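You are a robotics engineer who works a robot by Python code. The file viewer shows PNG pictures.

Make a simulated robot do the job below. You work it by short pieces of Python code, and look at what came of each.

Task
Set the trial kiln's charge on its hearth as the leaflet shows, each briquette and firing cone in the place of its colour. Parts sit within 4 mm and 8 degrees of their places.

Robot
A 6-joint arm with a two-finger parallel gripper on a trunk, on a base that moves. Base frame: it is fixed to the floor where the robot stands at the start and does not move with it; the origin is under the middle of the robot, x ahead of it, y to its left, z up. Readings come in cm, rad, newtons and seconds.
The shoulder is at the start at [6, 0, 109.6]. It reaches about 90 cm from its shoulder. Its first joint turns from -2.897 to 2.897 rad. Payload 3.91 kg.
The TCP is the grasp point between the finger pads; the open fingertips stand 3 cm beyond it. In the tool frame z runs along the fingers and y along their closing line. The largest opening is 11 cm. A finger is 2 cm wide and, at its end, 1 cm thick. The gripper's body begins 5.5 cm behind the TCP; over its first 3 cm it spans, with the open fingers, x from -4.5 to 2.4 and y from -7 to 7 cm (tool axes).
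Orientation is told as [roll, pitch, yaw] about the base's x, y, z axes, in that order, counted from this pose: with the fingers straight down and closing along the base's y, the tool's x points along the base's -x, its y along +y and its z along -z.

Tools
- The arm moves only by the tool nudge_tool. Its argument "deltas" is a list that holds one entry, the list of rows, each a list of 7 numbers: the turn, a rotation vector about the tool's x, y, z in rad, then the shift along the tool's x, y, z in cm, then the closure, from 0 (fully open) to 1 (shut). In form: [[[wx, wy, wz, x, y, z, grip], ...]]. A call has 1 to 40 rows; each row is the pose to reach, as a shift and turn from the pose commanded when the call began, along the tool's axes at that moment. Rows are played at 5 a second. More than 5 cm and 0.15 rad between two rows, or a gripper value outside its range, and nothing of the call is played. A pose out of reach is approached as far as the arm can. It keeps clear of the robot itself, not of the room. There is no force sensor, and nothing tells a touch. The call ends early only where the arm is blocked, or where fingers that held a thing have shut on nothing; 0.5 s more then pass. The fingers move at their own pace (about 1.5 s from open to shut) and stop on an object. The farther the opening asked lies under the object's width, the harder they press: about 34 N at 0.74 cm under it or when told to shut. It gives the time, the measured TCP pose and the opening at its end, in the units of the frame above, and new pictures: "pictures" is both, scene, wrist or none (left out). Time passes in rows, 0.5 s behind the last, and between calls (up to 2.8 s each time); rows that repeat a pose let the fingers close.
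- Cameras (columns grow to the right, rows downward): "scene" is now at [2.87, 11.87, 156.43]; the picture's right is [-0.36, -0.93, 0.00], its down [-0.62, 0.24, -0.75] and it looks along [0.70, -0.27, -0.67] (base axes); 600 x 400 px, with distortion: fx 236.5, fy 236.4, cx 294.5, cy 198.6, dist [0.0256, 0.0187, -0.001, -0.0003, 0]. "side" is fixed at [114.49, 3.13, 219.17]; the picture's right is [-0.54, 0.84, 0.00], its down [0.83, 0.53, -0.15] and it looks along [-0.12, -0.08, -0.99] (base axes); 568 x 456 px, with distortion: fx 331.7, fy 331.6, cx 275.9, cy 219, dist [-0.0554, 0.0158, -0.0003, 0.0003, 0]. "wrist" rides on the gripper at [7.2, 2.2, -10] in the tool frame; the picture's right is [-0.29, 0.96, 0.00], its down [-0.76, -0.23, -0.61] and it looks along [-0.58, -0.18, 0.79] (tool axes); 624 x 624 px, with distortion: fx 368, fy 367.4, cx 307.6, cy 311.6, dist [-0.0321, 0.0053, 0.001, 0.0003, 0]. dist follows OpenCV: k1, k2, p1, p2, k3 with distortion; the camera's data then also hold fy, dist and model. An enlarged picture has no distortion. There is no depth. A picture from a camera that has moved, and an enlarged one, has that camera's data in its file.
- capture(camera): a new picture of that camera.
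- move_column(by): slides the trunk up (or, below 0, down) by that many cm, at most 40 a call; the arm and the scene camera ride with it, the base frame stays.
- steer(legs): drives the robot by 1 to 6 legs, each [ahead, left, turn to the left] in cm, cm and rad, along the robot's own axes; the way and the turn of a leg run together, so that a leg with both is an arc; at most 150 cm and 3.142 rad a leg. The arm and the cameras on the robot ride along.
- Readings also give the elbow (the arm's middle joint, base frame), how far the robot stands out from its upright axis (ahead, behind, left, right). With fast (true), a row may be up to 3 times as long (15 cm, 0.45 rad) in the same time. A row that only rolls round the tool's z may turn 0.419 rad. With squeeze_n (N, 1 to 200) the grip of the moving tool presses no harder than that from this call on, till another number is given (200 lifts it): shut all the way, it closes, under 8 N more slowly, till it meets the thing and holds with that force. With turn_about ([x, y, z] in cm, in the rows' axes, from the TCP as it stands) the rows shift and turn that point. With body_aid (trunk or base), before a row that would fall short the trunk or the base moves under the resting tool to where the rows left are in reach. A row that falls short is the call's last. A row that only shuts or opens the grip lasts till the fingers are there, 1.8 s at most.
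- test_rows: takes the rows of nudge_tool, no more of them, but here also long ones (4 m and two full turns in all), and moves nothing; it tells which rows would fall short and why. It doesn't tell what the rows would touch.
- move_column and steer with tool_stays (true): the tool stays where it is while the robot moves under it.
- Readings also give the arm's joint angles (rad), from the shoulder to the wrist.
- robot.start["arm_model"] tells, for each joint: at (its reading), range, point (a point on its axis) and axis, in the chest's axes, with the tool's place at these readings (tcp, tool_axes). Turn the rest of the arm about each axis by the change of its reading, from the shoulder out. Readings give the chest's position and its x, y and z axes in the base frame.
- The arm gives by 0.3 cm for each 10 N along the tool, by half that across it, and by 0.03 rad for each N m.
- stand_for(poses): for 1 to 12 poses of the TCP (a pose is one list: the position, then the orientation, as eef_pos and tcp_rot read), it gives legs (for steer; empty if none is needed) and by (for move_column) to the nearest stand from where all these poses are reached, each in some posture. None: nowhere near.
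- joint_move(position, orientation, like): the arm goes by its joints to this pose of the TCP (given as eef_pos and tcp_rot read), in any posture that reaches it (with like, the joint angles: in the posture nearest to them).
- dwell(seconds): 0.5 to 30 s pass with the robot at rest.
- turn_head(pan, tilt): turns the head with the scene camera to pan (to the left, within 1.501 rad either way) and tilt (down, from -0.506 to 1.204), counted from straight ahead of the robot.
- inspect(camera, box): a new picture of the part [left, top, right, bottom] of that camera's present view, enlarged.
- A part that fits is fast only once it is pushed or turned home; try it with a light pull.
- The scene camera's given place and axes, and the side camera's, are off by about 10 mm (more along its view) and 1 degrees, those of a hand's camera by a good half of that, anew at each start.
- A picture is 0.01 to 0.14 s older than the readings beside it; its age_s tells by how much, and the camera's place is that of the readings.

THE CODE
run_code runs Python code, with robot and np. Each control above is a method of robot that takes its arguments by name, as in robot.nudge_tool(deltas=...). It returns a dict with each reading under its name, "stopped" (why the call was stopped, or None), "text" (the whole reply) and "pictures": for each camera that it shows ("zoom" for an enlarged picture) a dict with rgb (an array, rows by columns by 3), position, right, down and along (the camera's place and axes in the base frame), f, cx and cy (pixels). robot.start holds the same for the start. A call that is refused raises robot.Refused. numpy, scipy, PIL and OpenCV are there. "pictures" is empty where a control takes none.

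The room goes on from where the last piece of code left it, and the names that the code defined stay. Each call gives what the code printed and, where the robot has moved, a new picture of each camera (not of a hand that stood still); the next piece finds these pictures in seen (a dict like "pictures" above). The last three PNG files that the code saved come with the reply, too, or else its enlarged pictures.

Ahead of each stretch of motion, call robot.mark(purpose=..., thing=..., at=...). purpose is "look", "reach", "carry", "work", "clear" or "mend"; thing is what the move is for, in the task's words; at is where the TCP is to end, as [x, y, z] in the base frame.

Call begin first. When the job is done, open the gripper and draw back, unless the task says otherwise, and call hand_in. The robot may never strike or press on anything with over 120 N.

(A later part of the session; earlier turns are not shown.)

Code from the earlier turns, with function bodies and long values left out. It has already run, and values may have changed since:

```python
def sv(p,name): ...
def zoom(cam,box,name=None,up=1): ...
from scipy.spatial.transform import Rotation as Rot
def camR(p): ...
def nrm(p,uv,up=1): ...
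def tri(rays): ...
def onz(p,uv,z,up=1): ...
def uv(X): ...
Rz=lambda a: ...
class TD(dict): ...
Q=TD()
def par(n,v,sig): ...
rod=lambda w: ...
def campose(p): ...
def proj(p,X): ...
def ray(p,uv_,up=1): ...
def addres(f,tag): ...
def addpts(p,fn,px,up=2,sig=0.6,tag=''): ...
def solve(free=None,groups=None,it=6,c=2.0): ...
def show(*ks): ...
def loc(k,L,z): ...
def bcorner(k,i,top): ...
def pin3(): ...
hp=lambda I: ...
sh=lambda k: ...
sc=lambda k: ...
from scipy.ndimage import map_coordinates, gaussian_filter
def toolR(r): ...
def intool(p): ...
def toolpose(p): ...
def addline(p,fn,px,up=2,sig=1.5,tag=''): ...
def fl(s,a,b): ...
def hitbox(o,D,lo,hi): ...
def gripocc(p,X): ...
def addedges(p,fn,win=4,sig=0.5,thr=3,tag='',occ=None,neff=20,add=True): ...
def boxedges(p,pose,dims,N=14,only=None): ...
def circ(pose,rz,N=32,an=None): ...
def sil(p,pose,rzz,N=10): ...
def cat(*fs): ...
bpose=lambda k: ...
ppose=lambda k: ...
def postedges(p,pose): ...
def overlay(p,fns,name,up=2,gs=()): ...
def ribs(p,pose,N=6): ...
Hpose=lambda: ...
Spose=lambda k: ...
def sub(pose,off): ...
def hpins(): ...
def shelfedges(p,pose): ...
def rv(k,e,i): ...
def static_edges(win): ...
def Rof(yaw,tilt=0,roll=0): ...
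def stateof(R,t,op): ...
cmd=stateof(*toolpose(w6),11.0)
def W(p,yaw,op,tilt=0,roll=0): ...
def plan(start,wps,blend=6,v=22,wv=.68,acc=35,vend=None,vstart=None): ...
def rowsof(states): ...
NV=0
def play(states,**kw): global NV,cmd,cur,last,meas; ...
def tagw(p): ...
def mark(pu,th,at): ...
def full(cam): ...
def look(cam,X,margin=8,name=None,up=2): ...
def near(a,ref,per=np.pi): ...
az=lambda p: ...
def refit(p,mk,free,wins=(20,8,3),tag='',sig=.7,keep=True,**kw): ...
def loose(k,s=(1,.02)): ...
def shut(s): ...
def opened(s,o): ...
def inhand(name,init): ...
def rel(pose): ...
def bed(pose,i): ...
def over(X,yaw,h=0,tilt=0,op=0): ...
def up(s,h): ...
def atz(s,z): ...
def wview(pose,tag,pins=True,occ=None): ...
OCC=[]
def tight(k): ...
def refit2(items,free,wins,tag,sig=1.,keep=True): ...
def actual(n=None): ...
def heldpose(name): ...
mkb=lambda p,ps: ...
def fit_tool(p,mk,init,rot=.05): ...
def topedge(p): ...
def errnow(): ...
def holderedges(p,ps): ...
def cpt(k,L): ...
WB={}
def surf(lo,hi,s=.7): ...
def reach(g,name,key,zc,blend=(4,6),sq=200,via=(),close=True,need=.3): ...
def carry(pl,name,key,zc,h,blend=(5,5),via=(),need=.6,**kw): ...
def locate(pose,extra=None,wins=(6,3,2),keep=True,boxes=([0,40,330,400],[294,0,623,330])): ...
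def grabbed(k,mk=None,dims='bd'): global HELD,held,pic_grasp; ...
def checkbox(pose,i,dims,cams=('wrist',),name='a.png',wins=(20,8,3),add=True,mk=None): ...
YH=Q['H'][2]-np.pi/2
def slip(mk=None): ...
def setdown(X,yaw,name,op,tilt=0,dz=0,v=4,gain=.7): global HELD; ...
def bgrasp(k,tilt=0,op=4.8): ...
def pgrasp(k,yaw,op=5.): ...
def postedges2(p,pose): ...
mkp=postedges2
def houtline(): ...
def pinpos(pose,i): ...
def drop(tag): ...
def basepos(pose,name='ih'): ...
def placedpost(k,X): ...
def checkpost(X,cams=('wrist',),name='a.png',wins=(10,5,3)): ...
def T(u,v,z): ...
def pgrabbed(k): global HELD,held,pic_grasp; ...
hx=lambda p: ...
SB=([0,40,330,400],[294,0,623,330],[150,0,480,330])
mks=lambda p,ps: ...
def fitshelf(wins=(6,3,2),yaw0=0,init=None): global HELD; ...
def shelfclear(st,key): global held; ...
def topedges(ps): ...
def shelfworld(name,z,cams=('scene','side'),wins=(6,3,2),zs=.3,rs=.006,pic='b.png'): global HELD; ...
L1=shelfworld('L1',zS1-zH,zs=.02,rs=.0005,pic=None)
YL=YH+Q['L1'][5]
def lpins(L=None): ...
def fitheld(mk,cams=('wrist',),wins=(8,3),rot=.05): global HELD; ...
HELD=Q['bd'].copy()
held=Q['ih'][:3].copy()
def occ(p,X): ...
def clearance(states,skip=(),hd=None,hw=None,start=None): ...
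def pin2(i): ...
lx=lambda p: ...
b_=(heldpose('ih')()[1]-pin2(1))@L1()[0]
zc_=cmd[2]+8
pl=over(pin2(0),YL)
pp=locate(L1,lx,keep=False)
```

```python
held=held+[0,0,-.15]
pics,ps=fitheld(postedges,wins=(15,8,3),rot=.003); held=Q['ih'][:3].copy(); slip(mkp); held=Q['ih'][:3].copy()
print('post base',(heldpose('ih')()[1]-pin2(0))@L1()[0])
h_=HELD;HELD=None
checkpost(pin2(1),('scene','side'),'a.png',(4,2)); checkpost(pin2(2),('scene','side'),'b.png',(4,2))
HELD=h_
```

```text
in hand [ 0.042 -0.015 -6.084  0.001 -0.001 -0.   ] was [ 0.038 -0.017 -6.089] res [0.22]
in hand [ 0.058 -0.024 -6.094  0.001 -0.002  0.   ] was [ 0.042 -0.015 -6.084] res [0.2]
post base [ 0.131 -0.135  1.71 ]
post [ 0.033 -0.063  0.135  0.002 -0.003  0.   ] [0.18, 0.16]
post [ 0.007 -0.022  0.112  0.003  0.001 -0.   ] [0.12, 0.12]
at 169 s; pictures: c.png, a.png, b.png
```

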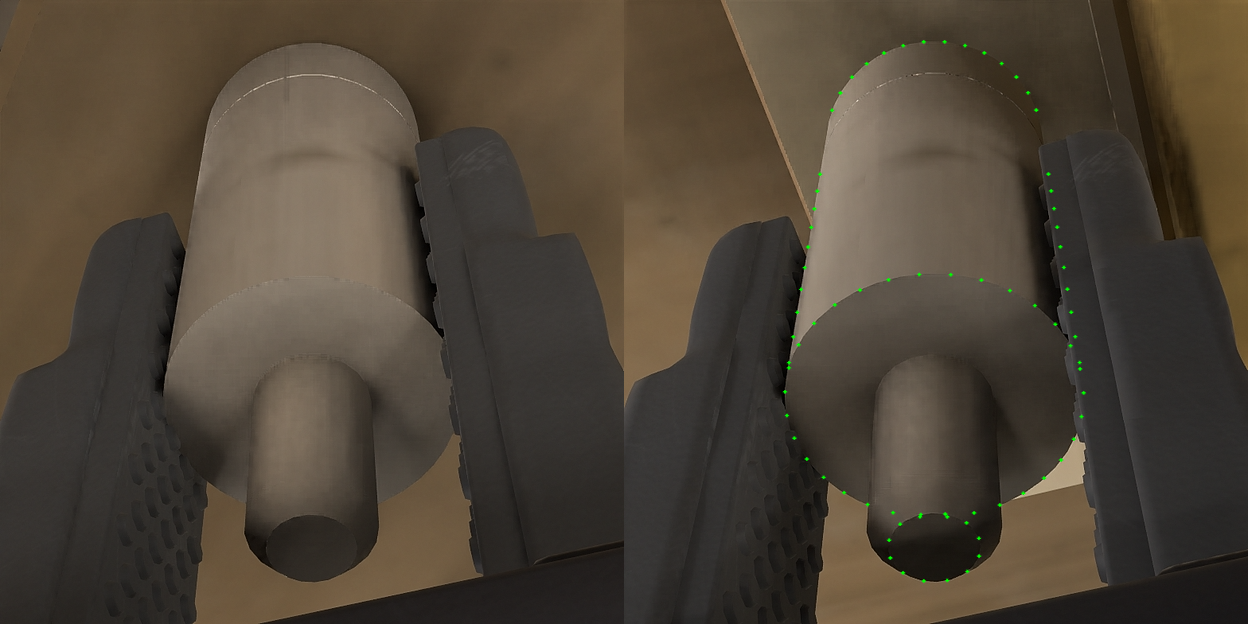

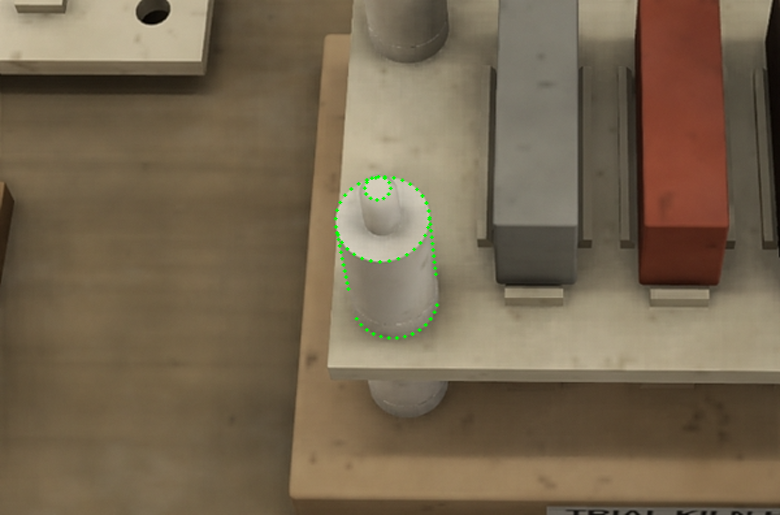

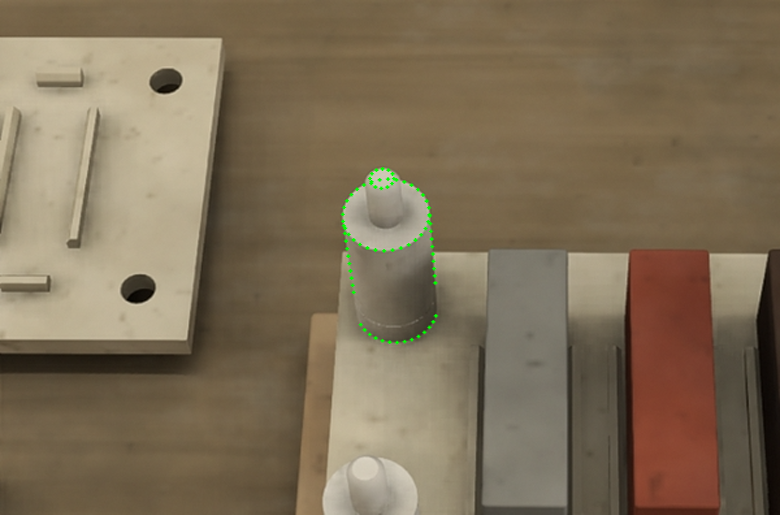

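```python
setdown(pin2(0),YL,'post',3.8,dz=-.05,v=3)
placedpost('p1',pin2(0)); pp=locate(L1,lx,keep=False); checkpost(pin2(0))
assert np.abs(Q['ck'][:3]).max()<.22
R,t=Spose('S2')(); Y2=Q['S2'][2]-2*np.pi; g=W(t+[0,0,3.15],Y2,8.6); zc_=cmd[2]+8.5
st=plan(cmd,[atz(cmd,zc_),atz(g,zc_),up(g,1.8)],blend=[3,9],vend=(2,9)); assert clearance(st)>.15
mark('reach','shelf',g); play(st)
S2p=Spose('S2')
pp=locate(S2p,lambda p:topedges(S2p),wins=(10,6,3,2),keep=False,boxes=SB)
overlay(pp[2],[ribs(pp[2],S2p),topedges(S2p)],'b.png',1.5)
tops=[]
for i in range(3):
    checkpost(pin2(i),('side',),None,(4,2)); tp=(pin2(i)-pinpos(Hpose,i))@Hpose()[0]+Q['ck'][:3]+rod(Q['ck'][3:])@[0,0,7]; tops.append(tp[:2]); print('  top offset',tp)
```

```text
rows 4 stopped None ["joints allow a turn about the tool's z of: [3.142, -2.793]"] t 170.6 open 2.89 trunk [-53.6, 5.4] q [0.141, 0.298, 0.0, 2.086, -0.002, 0.756, -0.136]
  cam-cmd [0.1916, -0.0862, 0.2014, -0.003, 0.0006, -0.0013] read-cmd [0.03 0.01 0.36] [0.0, -0.002, -0.8]
rows 1 stopped None ["joints allow a turn about the tool's z of: [3.142, -2.793]"] t 171.2 open 3.77 trunk [-53.6, 5.4] q [0.141, 0.304, 0.0, 2.084, 0.0, 0.752, -0.136]
  cam-cmd [0.1669, -0.0506, 0.0761, -0.0005, 0.0, -0.001] read-cmd [ 0.04 -0.05 -0.03] [0.0, 0.0, -0.8]
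loc [-0.019 -0.052 -0.062  0.     0.    -0.001] [(12, 0.04), (21, 0.44)] act-cmd [ 0.148 -0.103  0.014 -0.001 -0.001 -0.001]
post [-0.053 -0.027  0.079 -0.     0.003  0.   ] [0.16]
clear [(('hand', 'p1'), (0.39, 0.09)), (('hand', 'yel1'), (0.44, 0.06)), (('hand', 'S2'), (1.18, 0.99)), (('hand', 'p1pin'), (1.24, 0.09))]
rows 20 stopped None ["joints allow a turn about the tool's z of: [0.524, -5.236]"] t 175.9 open 8.44 trunk [-53.6, 5.4] q [-0.771, 1.206, 0.0, 0.735, 0.002, 1.196, 2.344]
  cam-cmd [0.1147, -0.2066, 0.0527, 0.0014, -0.0024, 0.0003] read-cmd [ 0.05 -0.15  0.17] [0.001, 0.001, -2.366]
loc [ 0.127 -0.05  -0.111  0.005 -0.001 -0.003] [(11, 0.57), (70, 0.38), (36, 0.51), (61, 0.46)] act-cmd [ 0.242 -0.257 -0.058 -0.001 -0.007 -0.003]
post [-0.074 -0.007 -0.021  0.    -0.001  0.   ] [0.08]
  top offset [-0.094  0.039 14.332]
post [ 0.013 -0.059 -0.028  0.001 -0.001  0.   ] [0.21]
  top offset [ 0.052 -0.128 14.325]
post [ 0.01  -0.03   0.003  0.001  0.001 -0.   ] [0.17]
  top offset [ 0.061 -0.034 14.357]
at 176 s; pictures: scene, wrist, side, a.png, b.png
```

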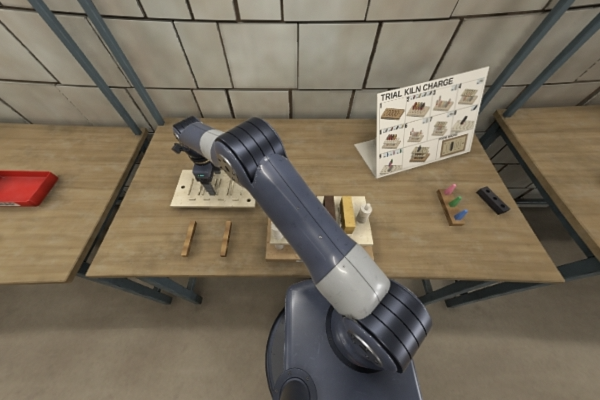

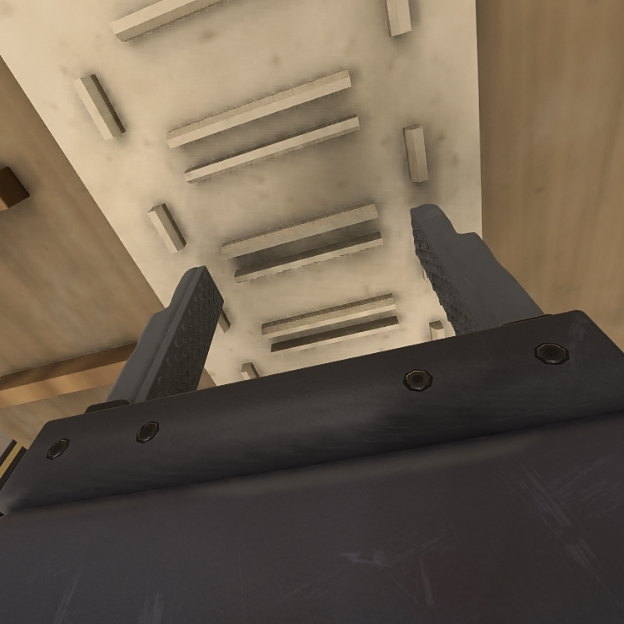

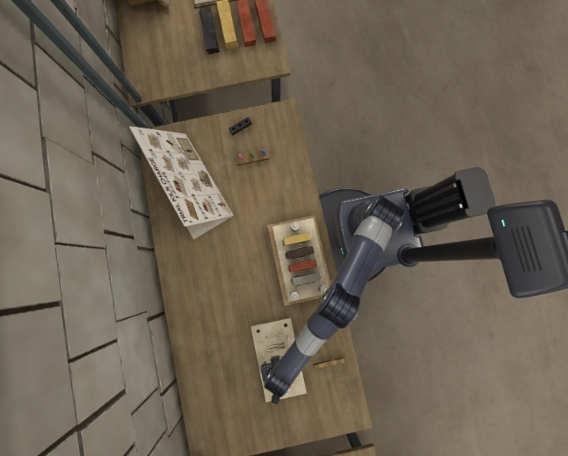

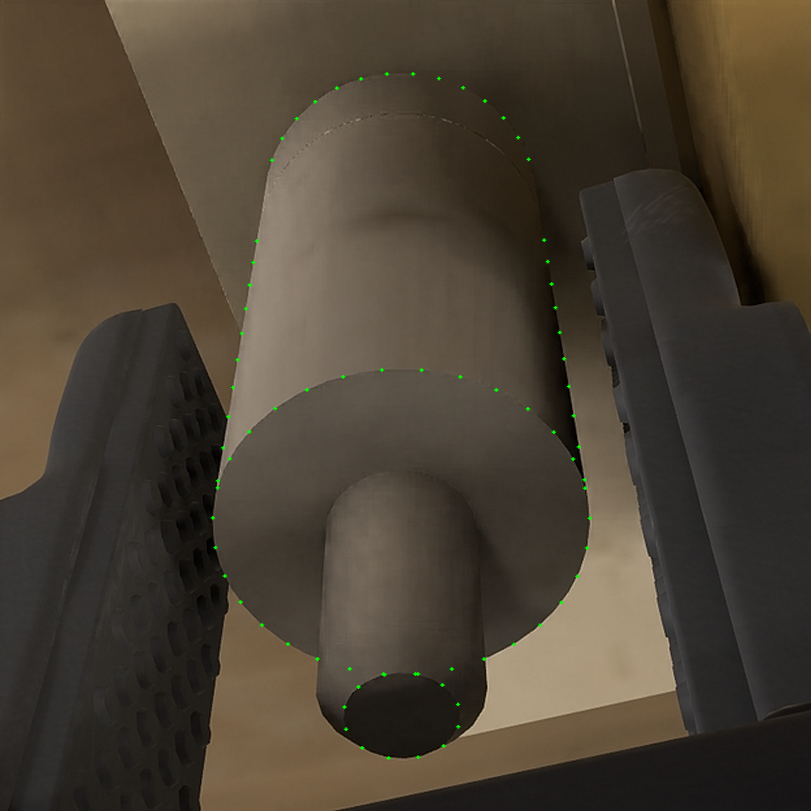

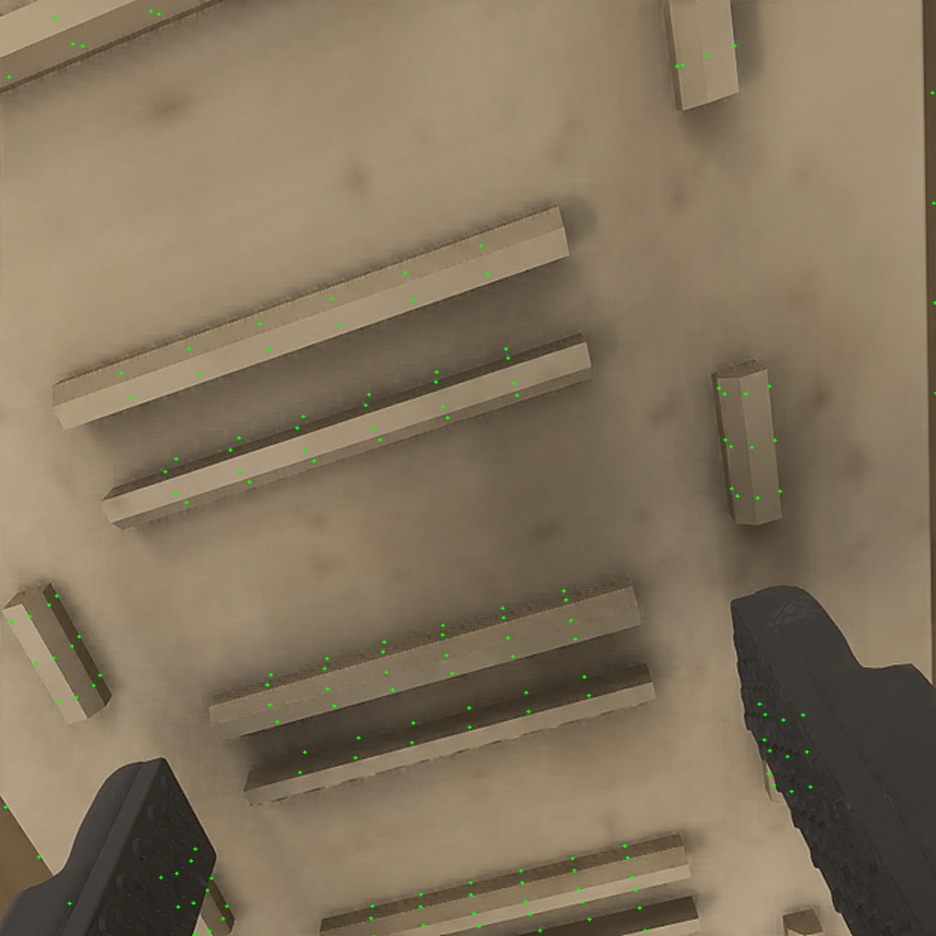

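```python
def coarse(pics,mk,key,rng=(.4,.4,.3),step=.05):
    items=[]
    for p in pics:
        fn=mk(p); X,Tn=fn(); a=proj(p,X); ok=(a>12).all(1)&(a<611).all(1)&~gripocc(p,X)&~occ(p,X)
        if ok.sum()<3: continue
        d=proj(p,X+1e-3*Tn)-a; d/=np.linalg.norm(d,axis=1,keepdims=True); n=np.c_[-d[:,1],d[:,0]][ok]; J=[]
        for i in range(3):
            Q[key][i]+=.01; J.append((proj(p,fn()[0])-a)[ok]/.01); Q[key][i]-=.01
        im=p['rgb'].astype(np.float32).mean(-1)
        items.append((a[ok],n,np.array(J),gaussian_filter(im,1.2,order=(0,1)),gaussian_filter(im,1.2,order=(1,0))))
    D=np.stack(np.meshgrid(*[np.arange(-r,r+1e-6,step) for r in rng],indexing='ij'),-1).reshape(-1,3); sc_=0
    for a,n,J,gx,gy in items:
        q=a+np.einsum('di,inj->dnj',D,J); c=[q[...,1],q[...,0]]
        sc_=sc_+np.sqrt(np.abs(map_coordinates(gx,c,order=1)*n[:,0]+map_coordinates(gy,c,order=1)*n[:,1])).sum(1)
    Q[key][:3]+=D[np.argmax(sc_)]
def locate(pose,extra,keep=False,boxes=([0,40,330,400],[294,0,623,330]),**kw):
    vk='v_%d'%NV; Q[vk]=np.zeros(6); loose(vk,(.2,.002)); pics=[tagw(zoom('wrist',b)) for b in boxes]
    mk=lambda p:cat(extra(p),ribs(p,pose)); coarse(pics,mk,vk,step=.04)
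    gs=refit2([(p,extra) for p in pics]+[(p,lambda p:ribs(p,pose)) for p in pics],[vk],(3,2),'t',keep=False); tight(vk)
    print('loc',Q[vk].round(3),[(len(g['px']),float(np.median(np.abs(g['f']())).round(2))) for g in gs],'act-cmd',errnow()[:6].round(3)); return pics
pp=locate(S2p,lambda p:topedges(S2p),boxes=SB)
overlay(pp[2],[ribs(pp[2],S2p),topedges(S2p)],'b.png',1.5);
```

```text
loc [ 0.253  0.015  0.021  0.001 -0.001 -0.002] [(11, 0.22), (7, 0.49), (5, 0.1), (114, 0.21), (60, 0.24), (116, 0.26)] act-cmd [ 0.368 -0.192  0.074 -0.    -0.004  0.   ]
at 176 s; pictures: b.png
```

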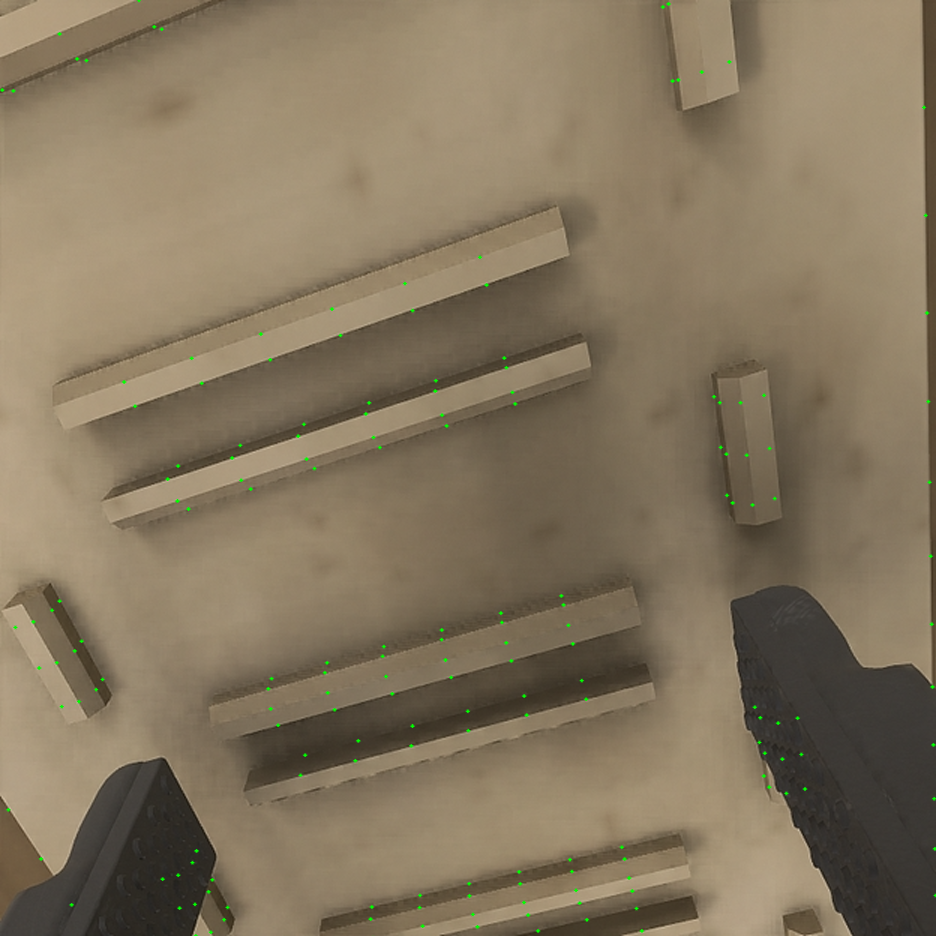

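```python
R,t=S2p(); g=W(t+[0,0,3.02],Y2,8.0); d=g-actual(); d[3:6]*=.5; d[:2]*=.85; s=cmd+d; s[6]=8.0
m=s.copy(); m[2]+=.9
play(plan(cmd,[m,s],blend=.4,v=4)+[shut(s)]*2,squeeze_n=200)
def fitshelf(init=None):
    global HELD
    par('ih',[*held,0,0,0],[.5,.5,.5,.05,.05,.05])
    if init is not None: Q['ih']=init.copy()
    ps=heldpose('ih'); pics=[tagw(zoom('wrist',b)) for b in SB]; h=HELD;HELD=None; oc=list(OCC); OCC.clear()
    coarse(pics,lambda p:mks(p,ps),'ih',step=.04)
    gs=refit2([(p,lambda p:mks(p,ps)) for p in pics],['ih'],(4,3,2),'t',keep=False); HELD=h; OCC.extend(oc)
    print('shelf in hand',Q['ih'].round(4).tolist(),[float(np.median(np.abs(g['f']())).round(2)) for g in gs]); overlay(pics[2],[mks(pics[2],ps)],'a.png',1.5); return ps
held=np.array([0,0,-3.15]); ps=fitshelf()
```

```text
rows 6 stopped None ["joints allow a turn about the tool's z of: [0.524, -5.236]"] t 177.9 open 7.01 trunk [-53.6, 5.4] q [-0.777, 1.223, 0.0, 0.761, -0.002, 1.154, 2.349]
  cam-cmd [0.0154, -0.1169, 0.2476, 0.0002, -0.0019, 0.003] read-cmd [-0.   -0.06  0.23] [0.003, -0.001, -2.366]
shelf in hand [0.0081, -0.0359, -3.2134, -0.0054, -0.0031, -0.0003] [0.28, 0.35, 0.28]
at 178 s; pictures: scene, wrist, side, a.png
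```

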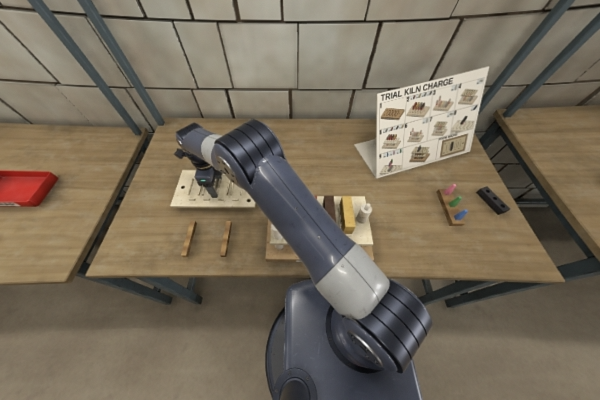

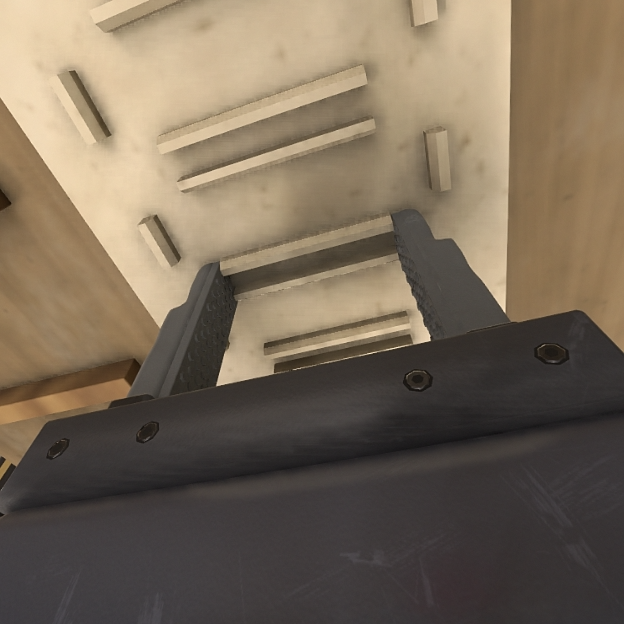

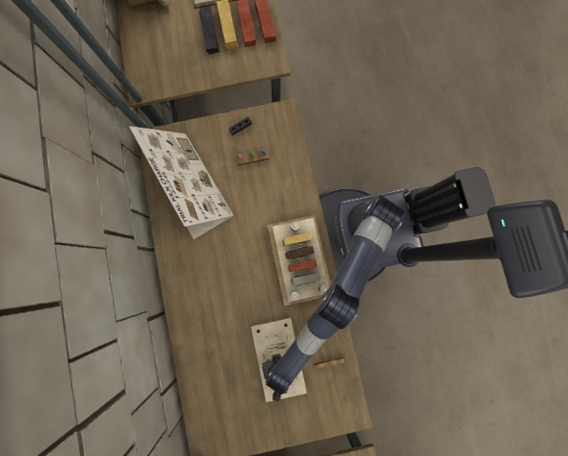

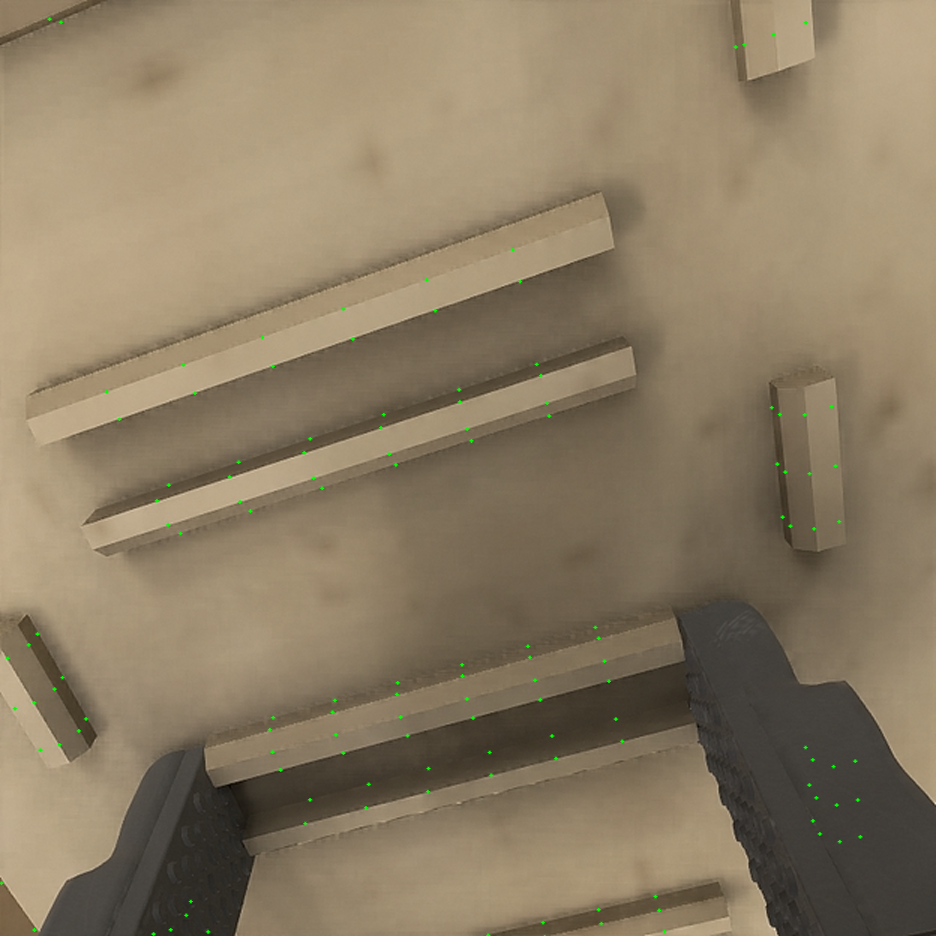

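```python
def rowsof(states):
    Rc=Rof(*cmd[3:6]); out=[]; pv=np.zeros(3)
    for s in states:
        w=Rot.from_matrix(Rc.T@Rof(*s[3:6])).as_rotvec(); n=np.linalg.norm(w)
        if n>2 and w@pv<0: w=w-2*np.pi*w/n
        pv=w; out.append([float(x) for x in np.r_[w,Rc.T@(s[:3]-cmd[:3]),np.clip(1-s[6]/11,0,1)]])
    return out
ih0=Q['ih'].copy(); held=ih0[:3].copy()
hS2=2*7.37; tm=np.mean(tops,0); print(tm)
cen=Hpose()[1]+Hpose()[0]@[tm[0],tm[1],hS2]; pl=over(cen,Q['H'][2]-.003)
mark('carry','shelf',pl); play(plan(cmd,[up(cmd,2.0)],v=4,acc=8))
ps=fitshelf(ih0); assert Q['ih'][2]>-3.3 and np.abs(Q['ih'][3:]).max()<.012
hv=up(pl,2.15+.8); zc_=pl[2]+2.15+3.2
m=atz(cmd,zc_); m[3]+=.95
st=plan(cmd,[m,atz(hv,zc_),hv],blend=[6,2.2],v=13,wv=.6,acc=15); print(len(st))
assert shelfclear(st,'S2')>.6
tr=robot.test_rows(deltas=[rowsof(st)])['text']; print(tr); assert 'every row' in tr
play(st); ps=fitshelf(ih0)
shelfworld('L2',hS2+2.95); sB=look('side',topedges(ps)()[0],5,'c.png')
```

```text
[ 0.006 -0.041]
rows 6 stopped None ["joints allow a turn about the tool's z of: [0.524, -5.236]"] t 179.5 open 7.01 trunk [-53.6, 5.4] q [-0.777, 1.194, 0.0, 0.757, -0.002, 1.19, 2.351]
  cam-cmd [0.0073, 0.0291, 0.1245, 0.0011, 0.0031, -0.0021] read-cmd [-0.09 -0.03  0.14] [0.0, -0.004, -2.368]
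shelf in hand [0.0078, -0.0363, -3.2137, -0.0052, -0.0023, -0.0003] [0.28, 0.36, 0.29]
32
clear [(('part', 'p3pin'), (0.84, 0.99)), (('part', 'p2pin'), (0.84, 0.99)), (('part', 'p1pin'), (0.84, 0.99)), (('part', 'p3'), (2.99, 0.99))]
every row is in reach
rows 32 stopped None ["joints allow a turn about the tool's z of: [4.189, -1.571]"] t 186.2 open 7.01 trunk [-53.6, 5.4] q [-0.283, 0.148, 0.0, 1.958, -0.002, 1.037, -1.281]
  cam-cmd [0.0786, 0.1542, 0.0445, -0.0031, -0.0008, 0.0031] read-cmd [0.02 0.1  0.14] [0.003, 0.002, 0.769]
shelf in hand [0.0122, -0.0362, -3.2137, -0.0035, -0.0019, 0.0001] [0.25, 0.35, 0.31]
L2 [-0.0365, -0.1046, 17.8139, -0.0011, 0.0008, -0.0049] [(138, 0.37), (141, 0.18)]
at 186 s; pictures: scene, wrist, side, a.png, b.png, c.png
```

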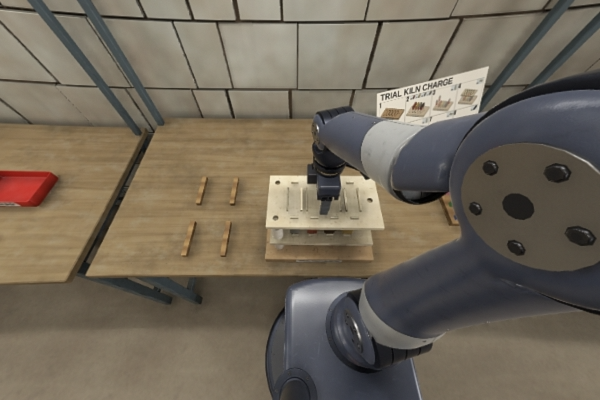

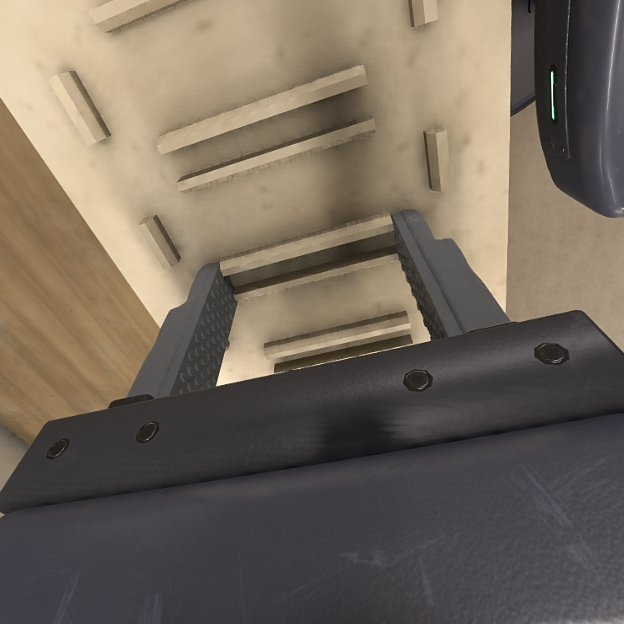

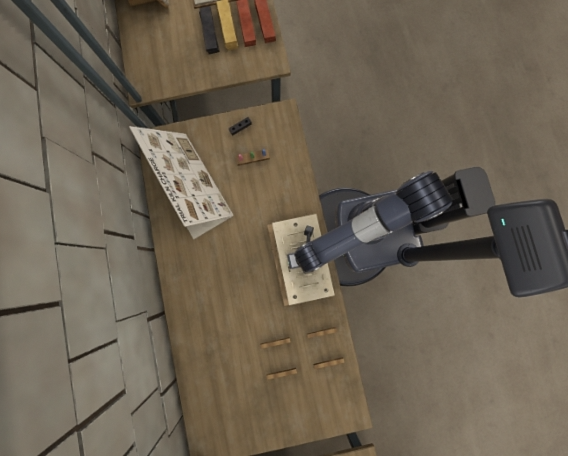

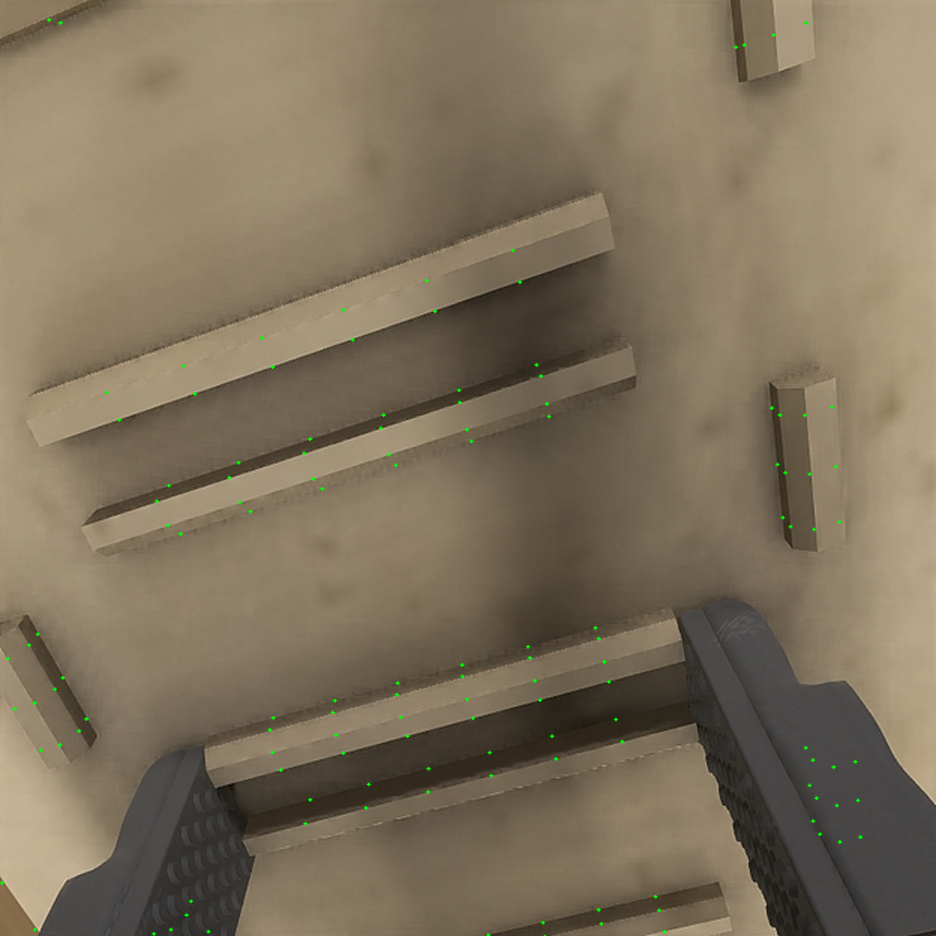

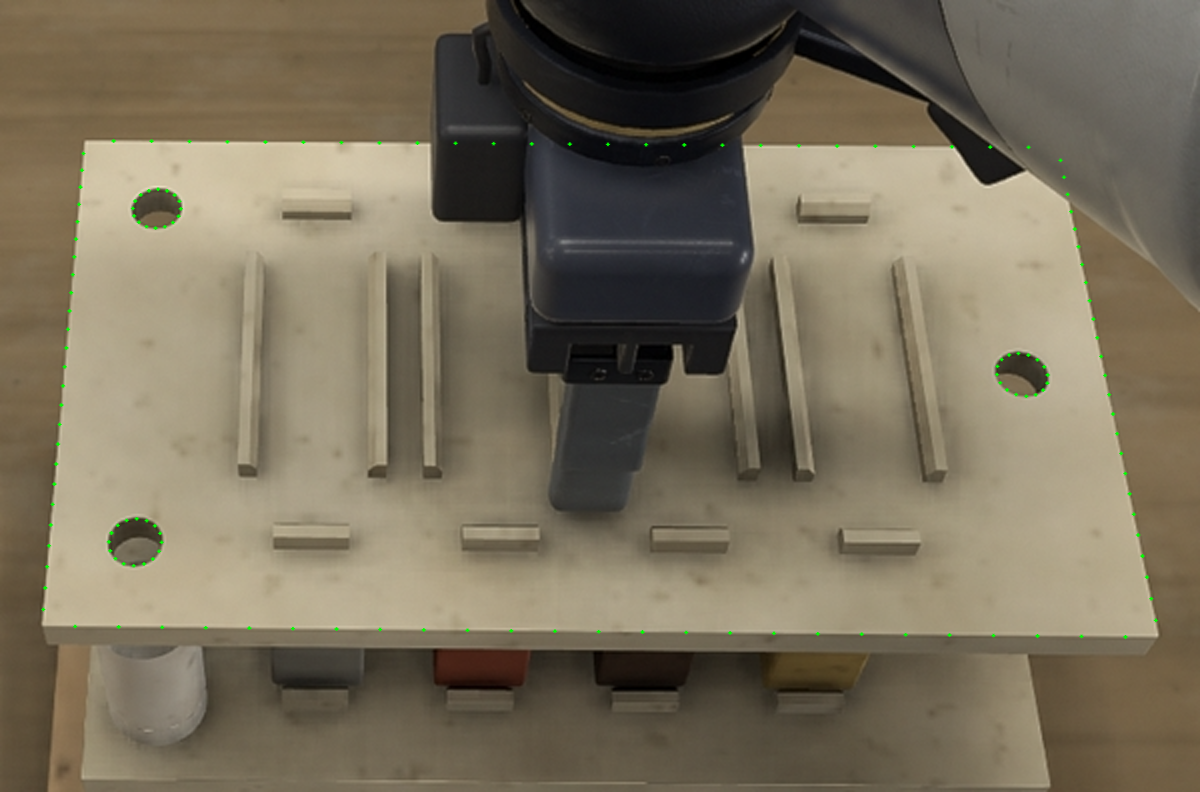

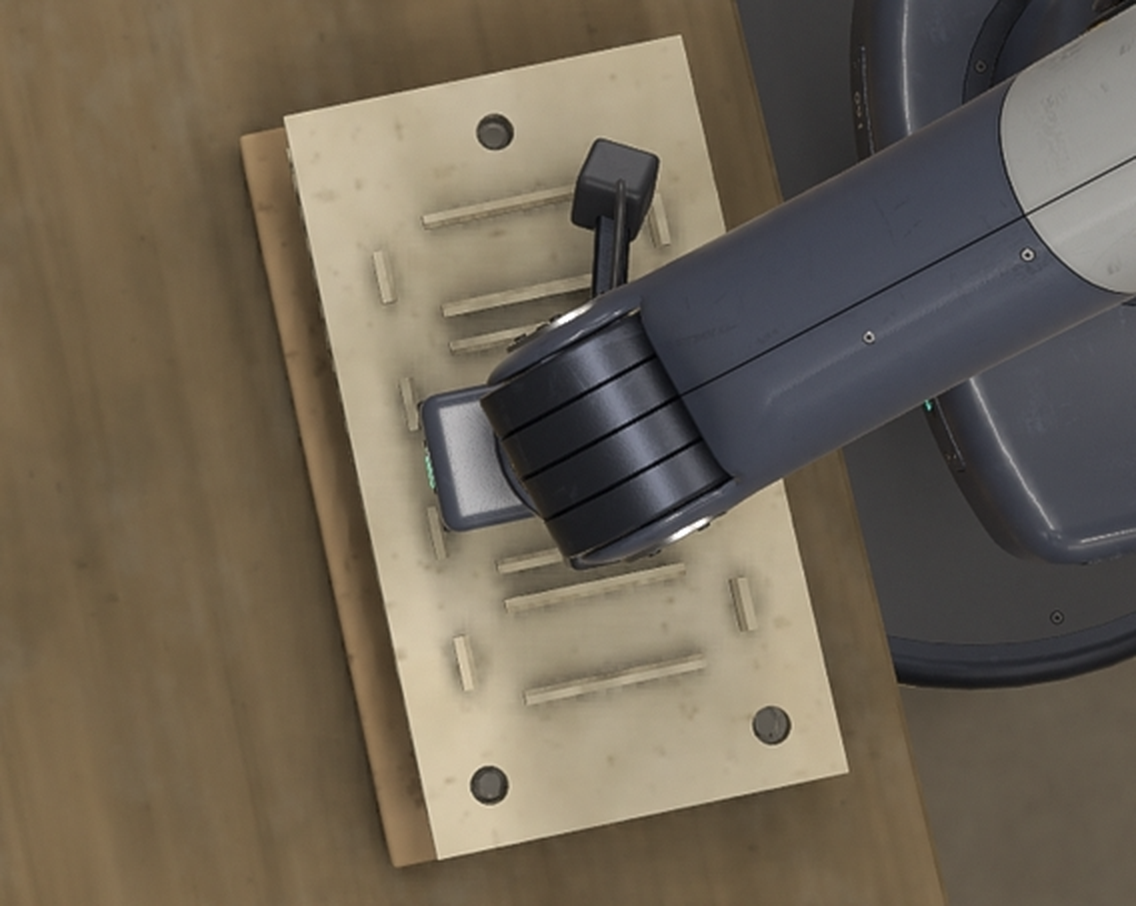

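```python
e=Q['L2'].copy()
d=np.r_[Hpose()[0]@[.05,.12,0],0,0,0,0]; d[2]=hS2-e[2]-.02
mid=cmd+d; mid[2]=cmd[2]-.6
play(plan(cmd,[mid,cmd+d],blend=.3,v=2.5,acc=8))
L2=shelfworld('L2',hS2); ps=fitshelf(ih0)
```

```text
rows 8 stopped None ["joints allow a turn about the tool's z of: [4.189, -1.745]"] t 188.3 open 7.01 trunk [-53.6, 5.4] q [-0.283, 0.208, 0.0, 2.004, 0.002, 0.93, -1.281]
  cam-cmd [-0.0241, -0.105, 0.2014, -0.0048, -0.001, 0.0009] read-cmd [-0.05  0.18  0.11] [0.003, 0.0, 0.769]
L2 [0.0245, -0.0031, 14.7861, -0.0003, 0.0005, -0.0069] [(131, 0.35), (140, 0.66)]
shelf in hand [0.0125, -0.0373, -3.2139, -0.0034, -0.002, -0.0] [0.25, 0.33, 0.27]
at 188 s; pictures: scene, wrist, side, b.png, a.png
```

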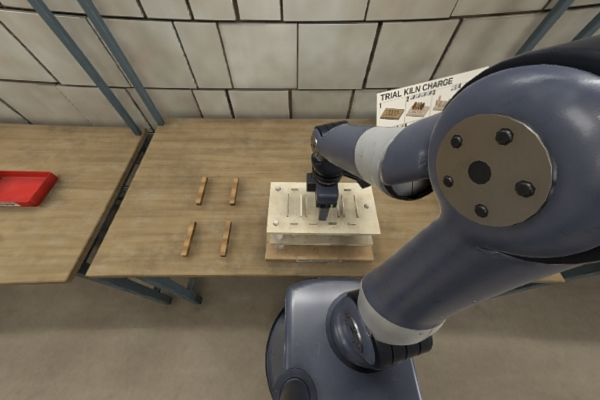

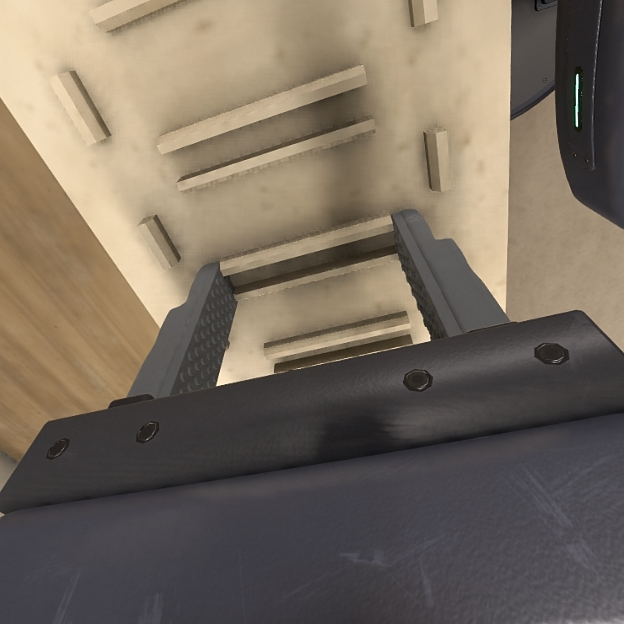

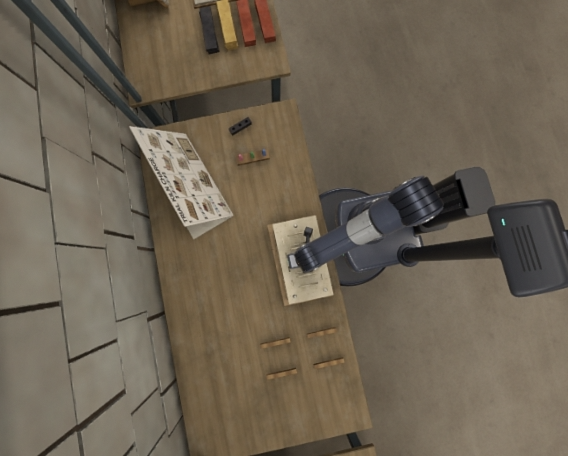

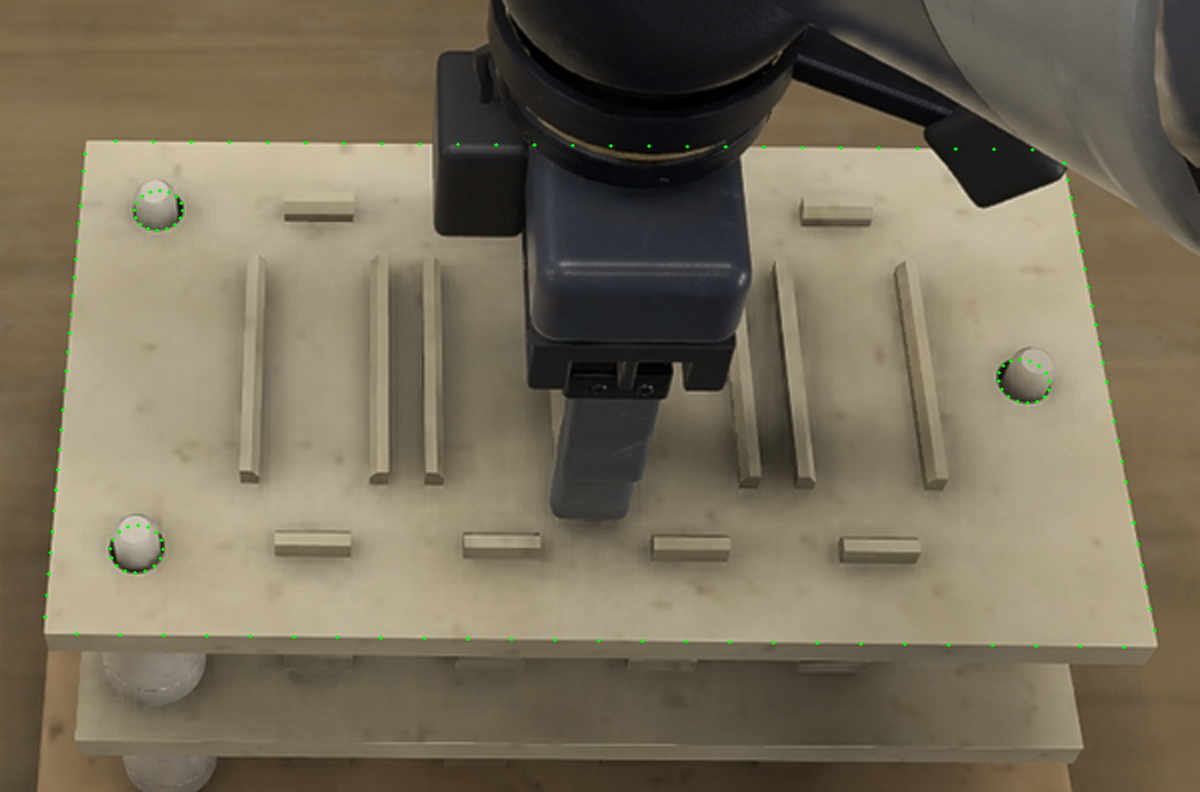

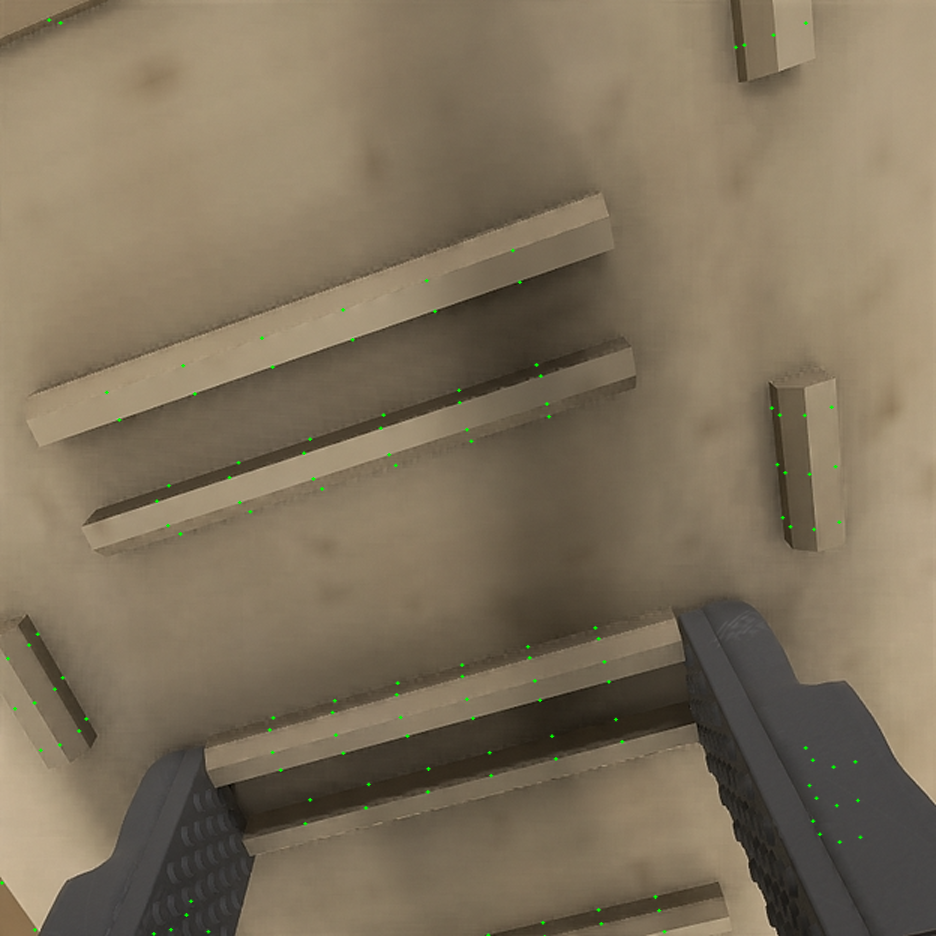

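```python
mark('clear','shelf',cmd); play([opened(cmd,8.0)]); HELD=None
L2=shelfworld('L2',hS2,zs=.03,rs=.0005,pic=None)
R,t=L2(); WB['S2']=(R,t-[0,0,1.2],np.array([29.1,16,1.2])); OCC.clear()
g=W([*Q['holder'][:2],Q['zt'][0]+4.25],Q['holder'][2],5.0); zc_=cmd[2]+5
m=cmd+(g-cmd)*.4; m[2]=zc_
st=plan(cmd,[atz(cmd,zc_),m,up(g,9),g],blend=[3.5,12,6],vend=(2,9)); assert clearance(st[1:],start=st[0])>.3
tr=robot.test_rows(deltas=[rowsof(st)])['text']; print(tr); assert 'every row' in tr
mark('reach','cone holder',g); play(st+[shut(g)])
held=rel(bpose('holder')); held[1]=0; HELD=Q['od'].copy()
pics,ps=fitheld(holderedges,wins=(18,8,3),rot=.004); held=Q['ih'][:3].copy(); pic_grasp=pics[0]; overlay(pics[0],[holderedges(pics[0],ps)],'a.png',1.5);
```

```text
rows 1 stopped None ["joints allow a turn about the tool's z of: [4.189, -1.745]"] t 189.3 open 7.97 trunk [-53.6, 5.4] q [-0.283, 0.211, 0.0, 2.004, 0.0, 0.929, -1.281]
  cam-cmd [0.181, 0.026, 0.2953, -0.0039, 0.0006, -0.0] read-cmd [ 0.03 -0.05  0.25] [0.001, 0.0, 0.769]
L2 [-0.0057, -0.0785, 14.7659, -0.0, 0.0, -0.0064] [(135, 0.35), (140, 0.44)]
clear [(('hand', 'holder'), (1.09, 0.93)), (('hand', 'S2'), (1.12, 0.0)), (('hand', 'red2'), (3.88, 0.0)), (('hand', 'brown1'), (3.88, 0.0))]
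every row is in reach
rows 22 stopped None ["joints allow a turn about the tool's z of: [4.189, -1.745]"] t 195.3 open 2.79 trunk [-53.6, 5.4] q [0.915, 1.408, 0.0, 0.426, 0.002, 1.311, -1.264]
  cam-cmd [-0.0667, 0.0452, 0.1595, -0.0039, 0.0004, 0.0033] read-cmd [-0.18  0.12  0.13] [0.005, 0.0, -0.448]
in hand [ 0.227 -0.026 -4.231  0.    -0.001 -0.001] was [ 0.078  0.    -4.41 ] res [0.19]
at 195 s; pictures: scene, wrist, side, a.png
```

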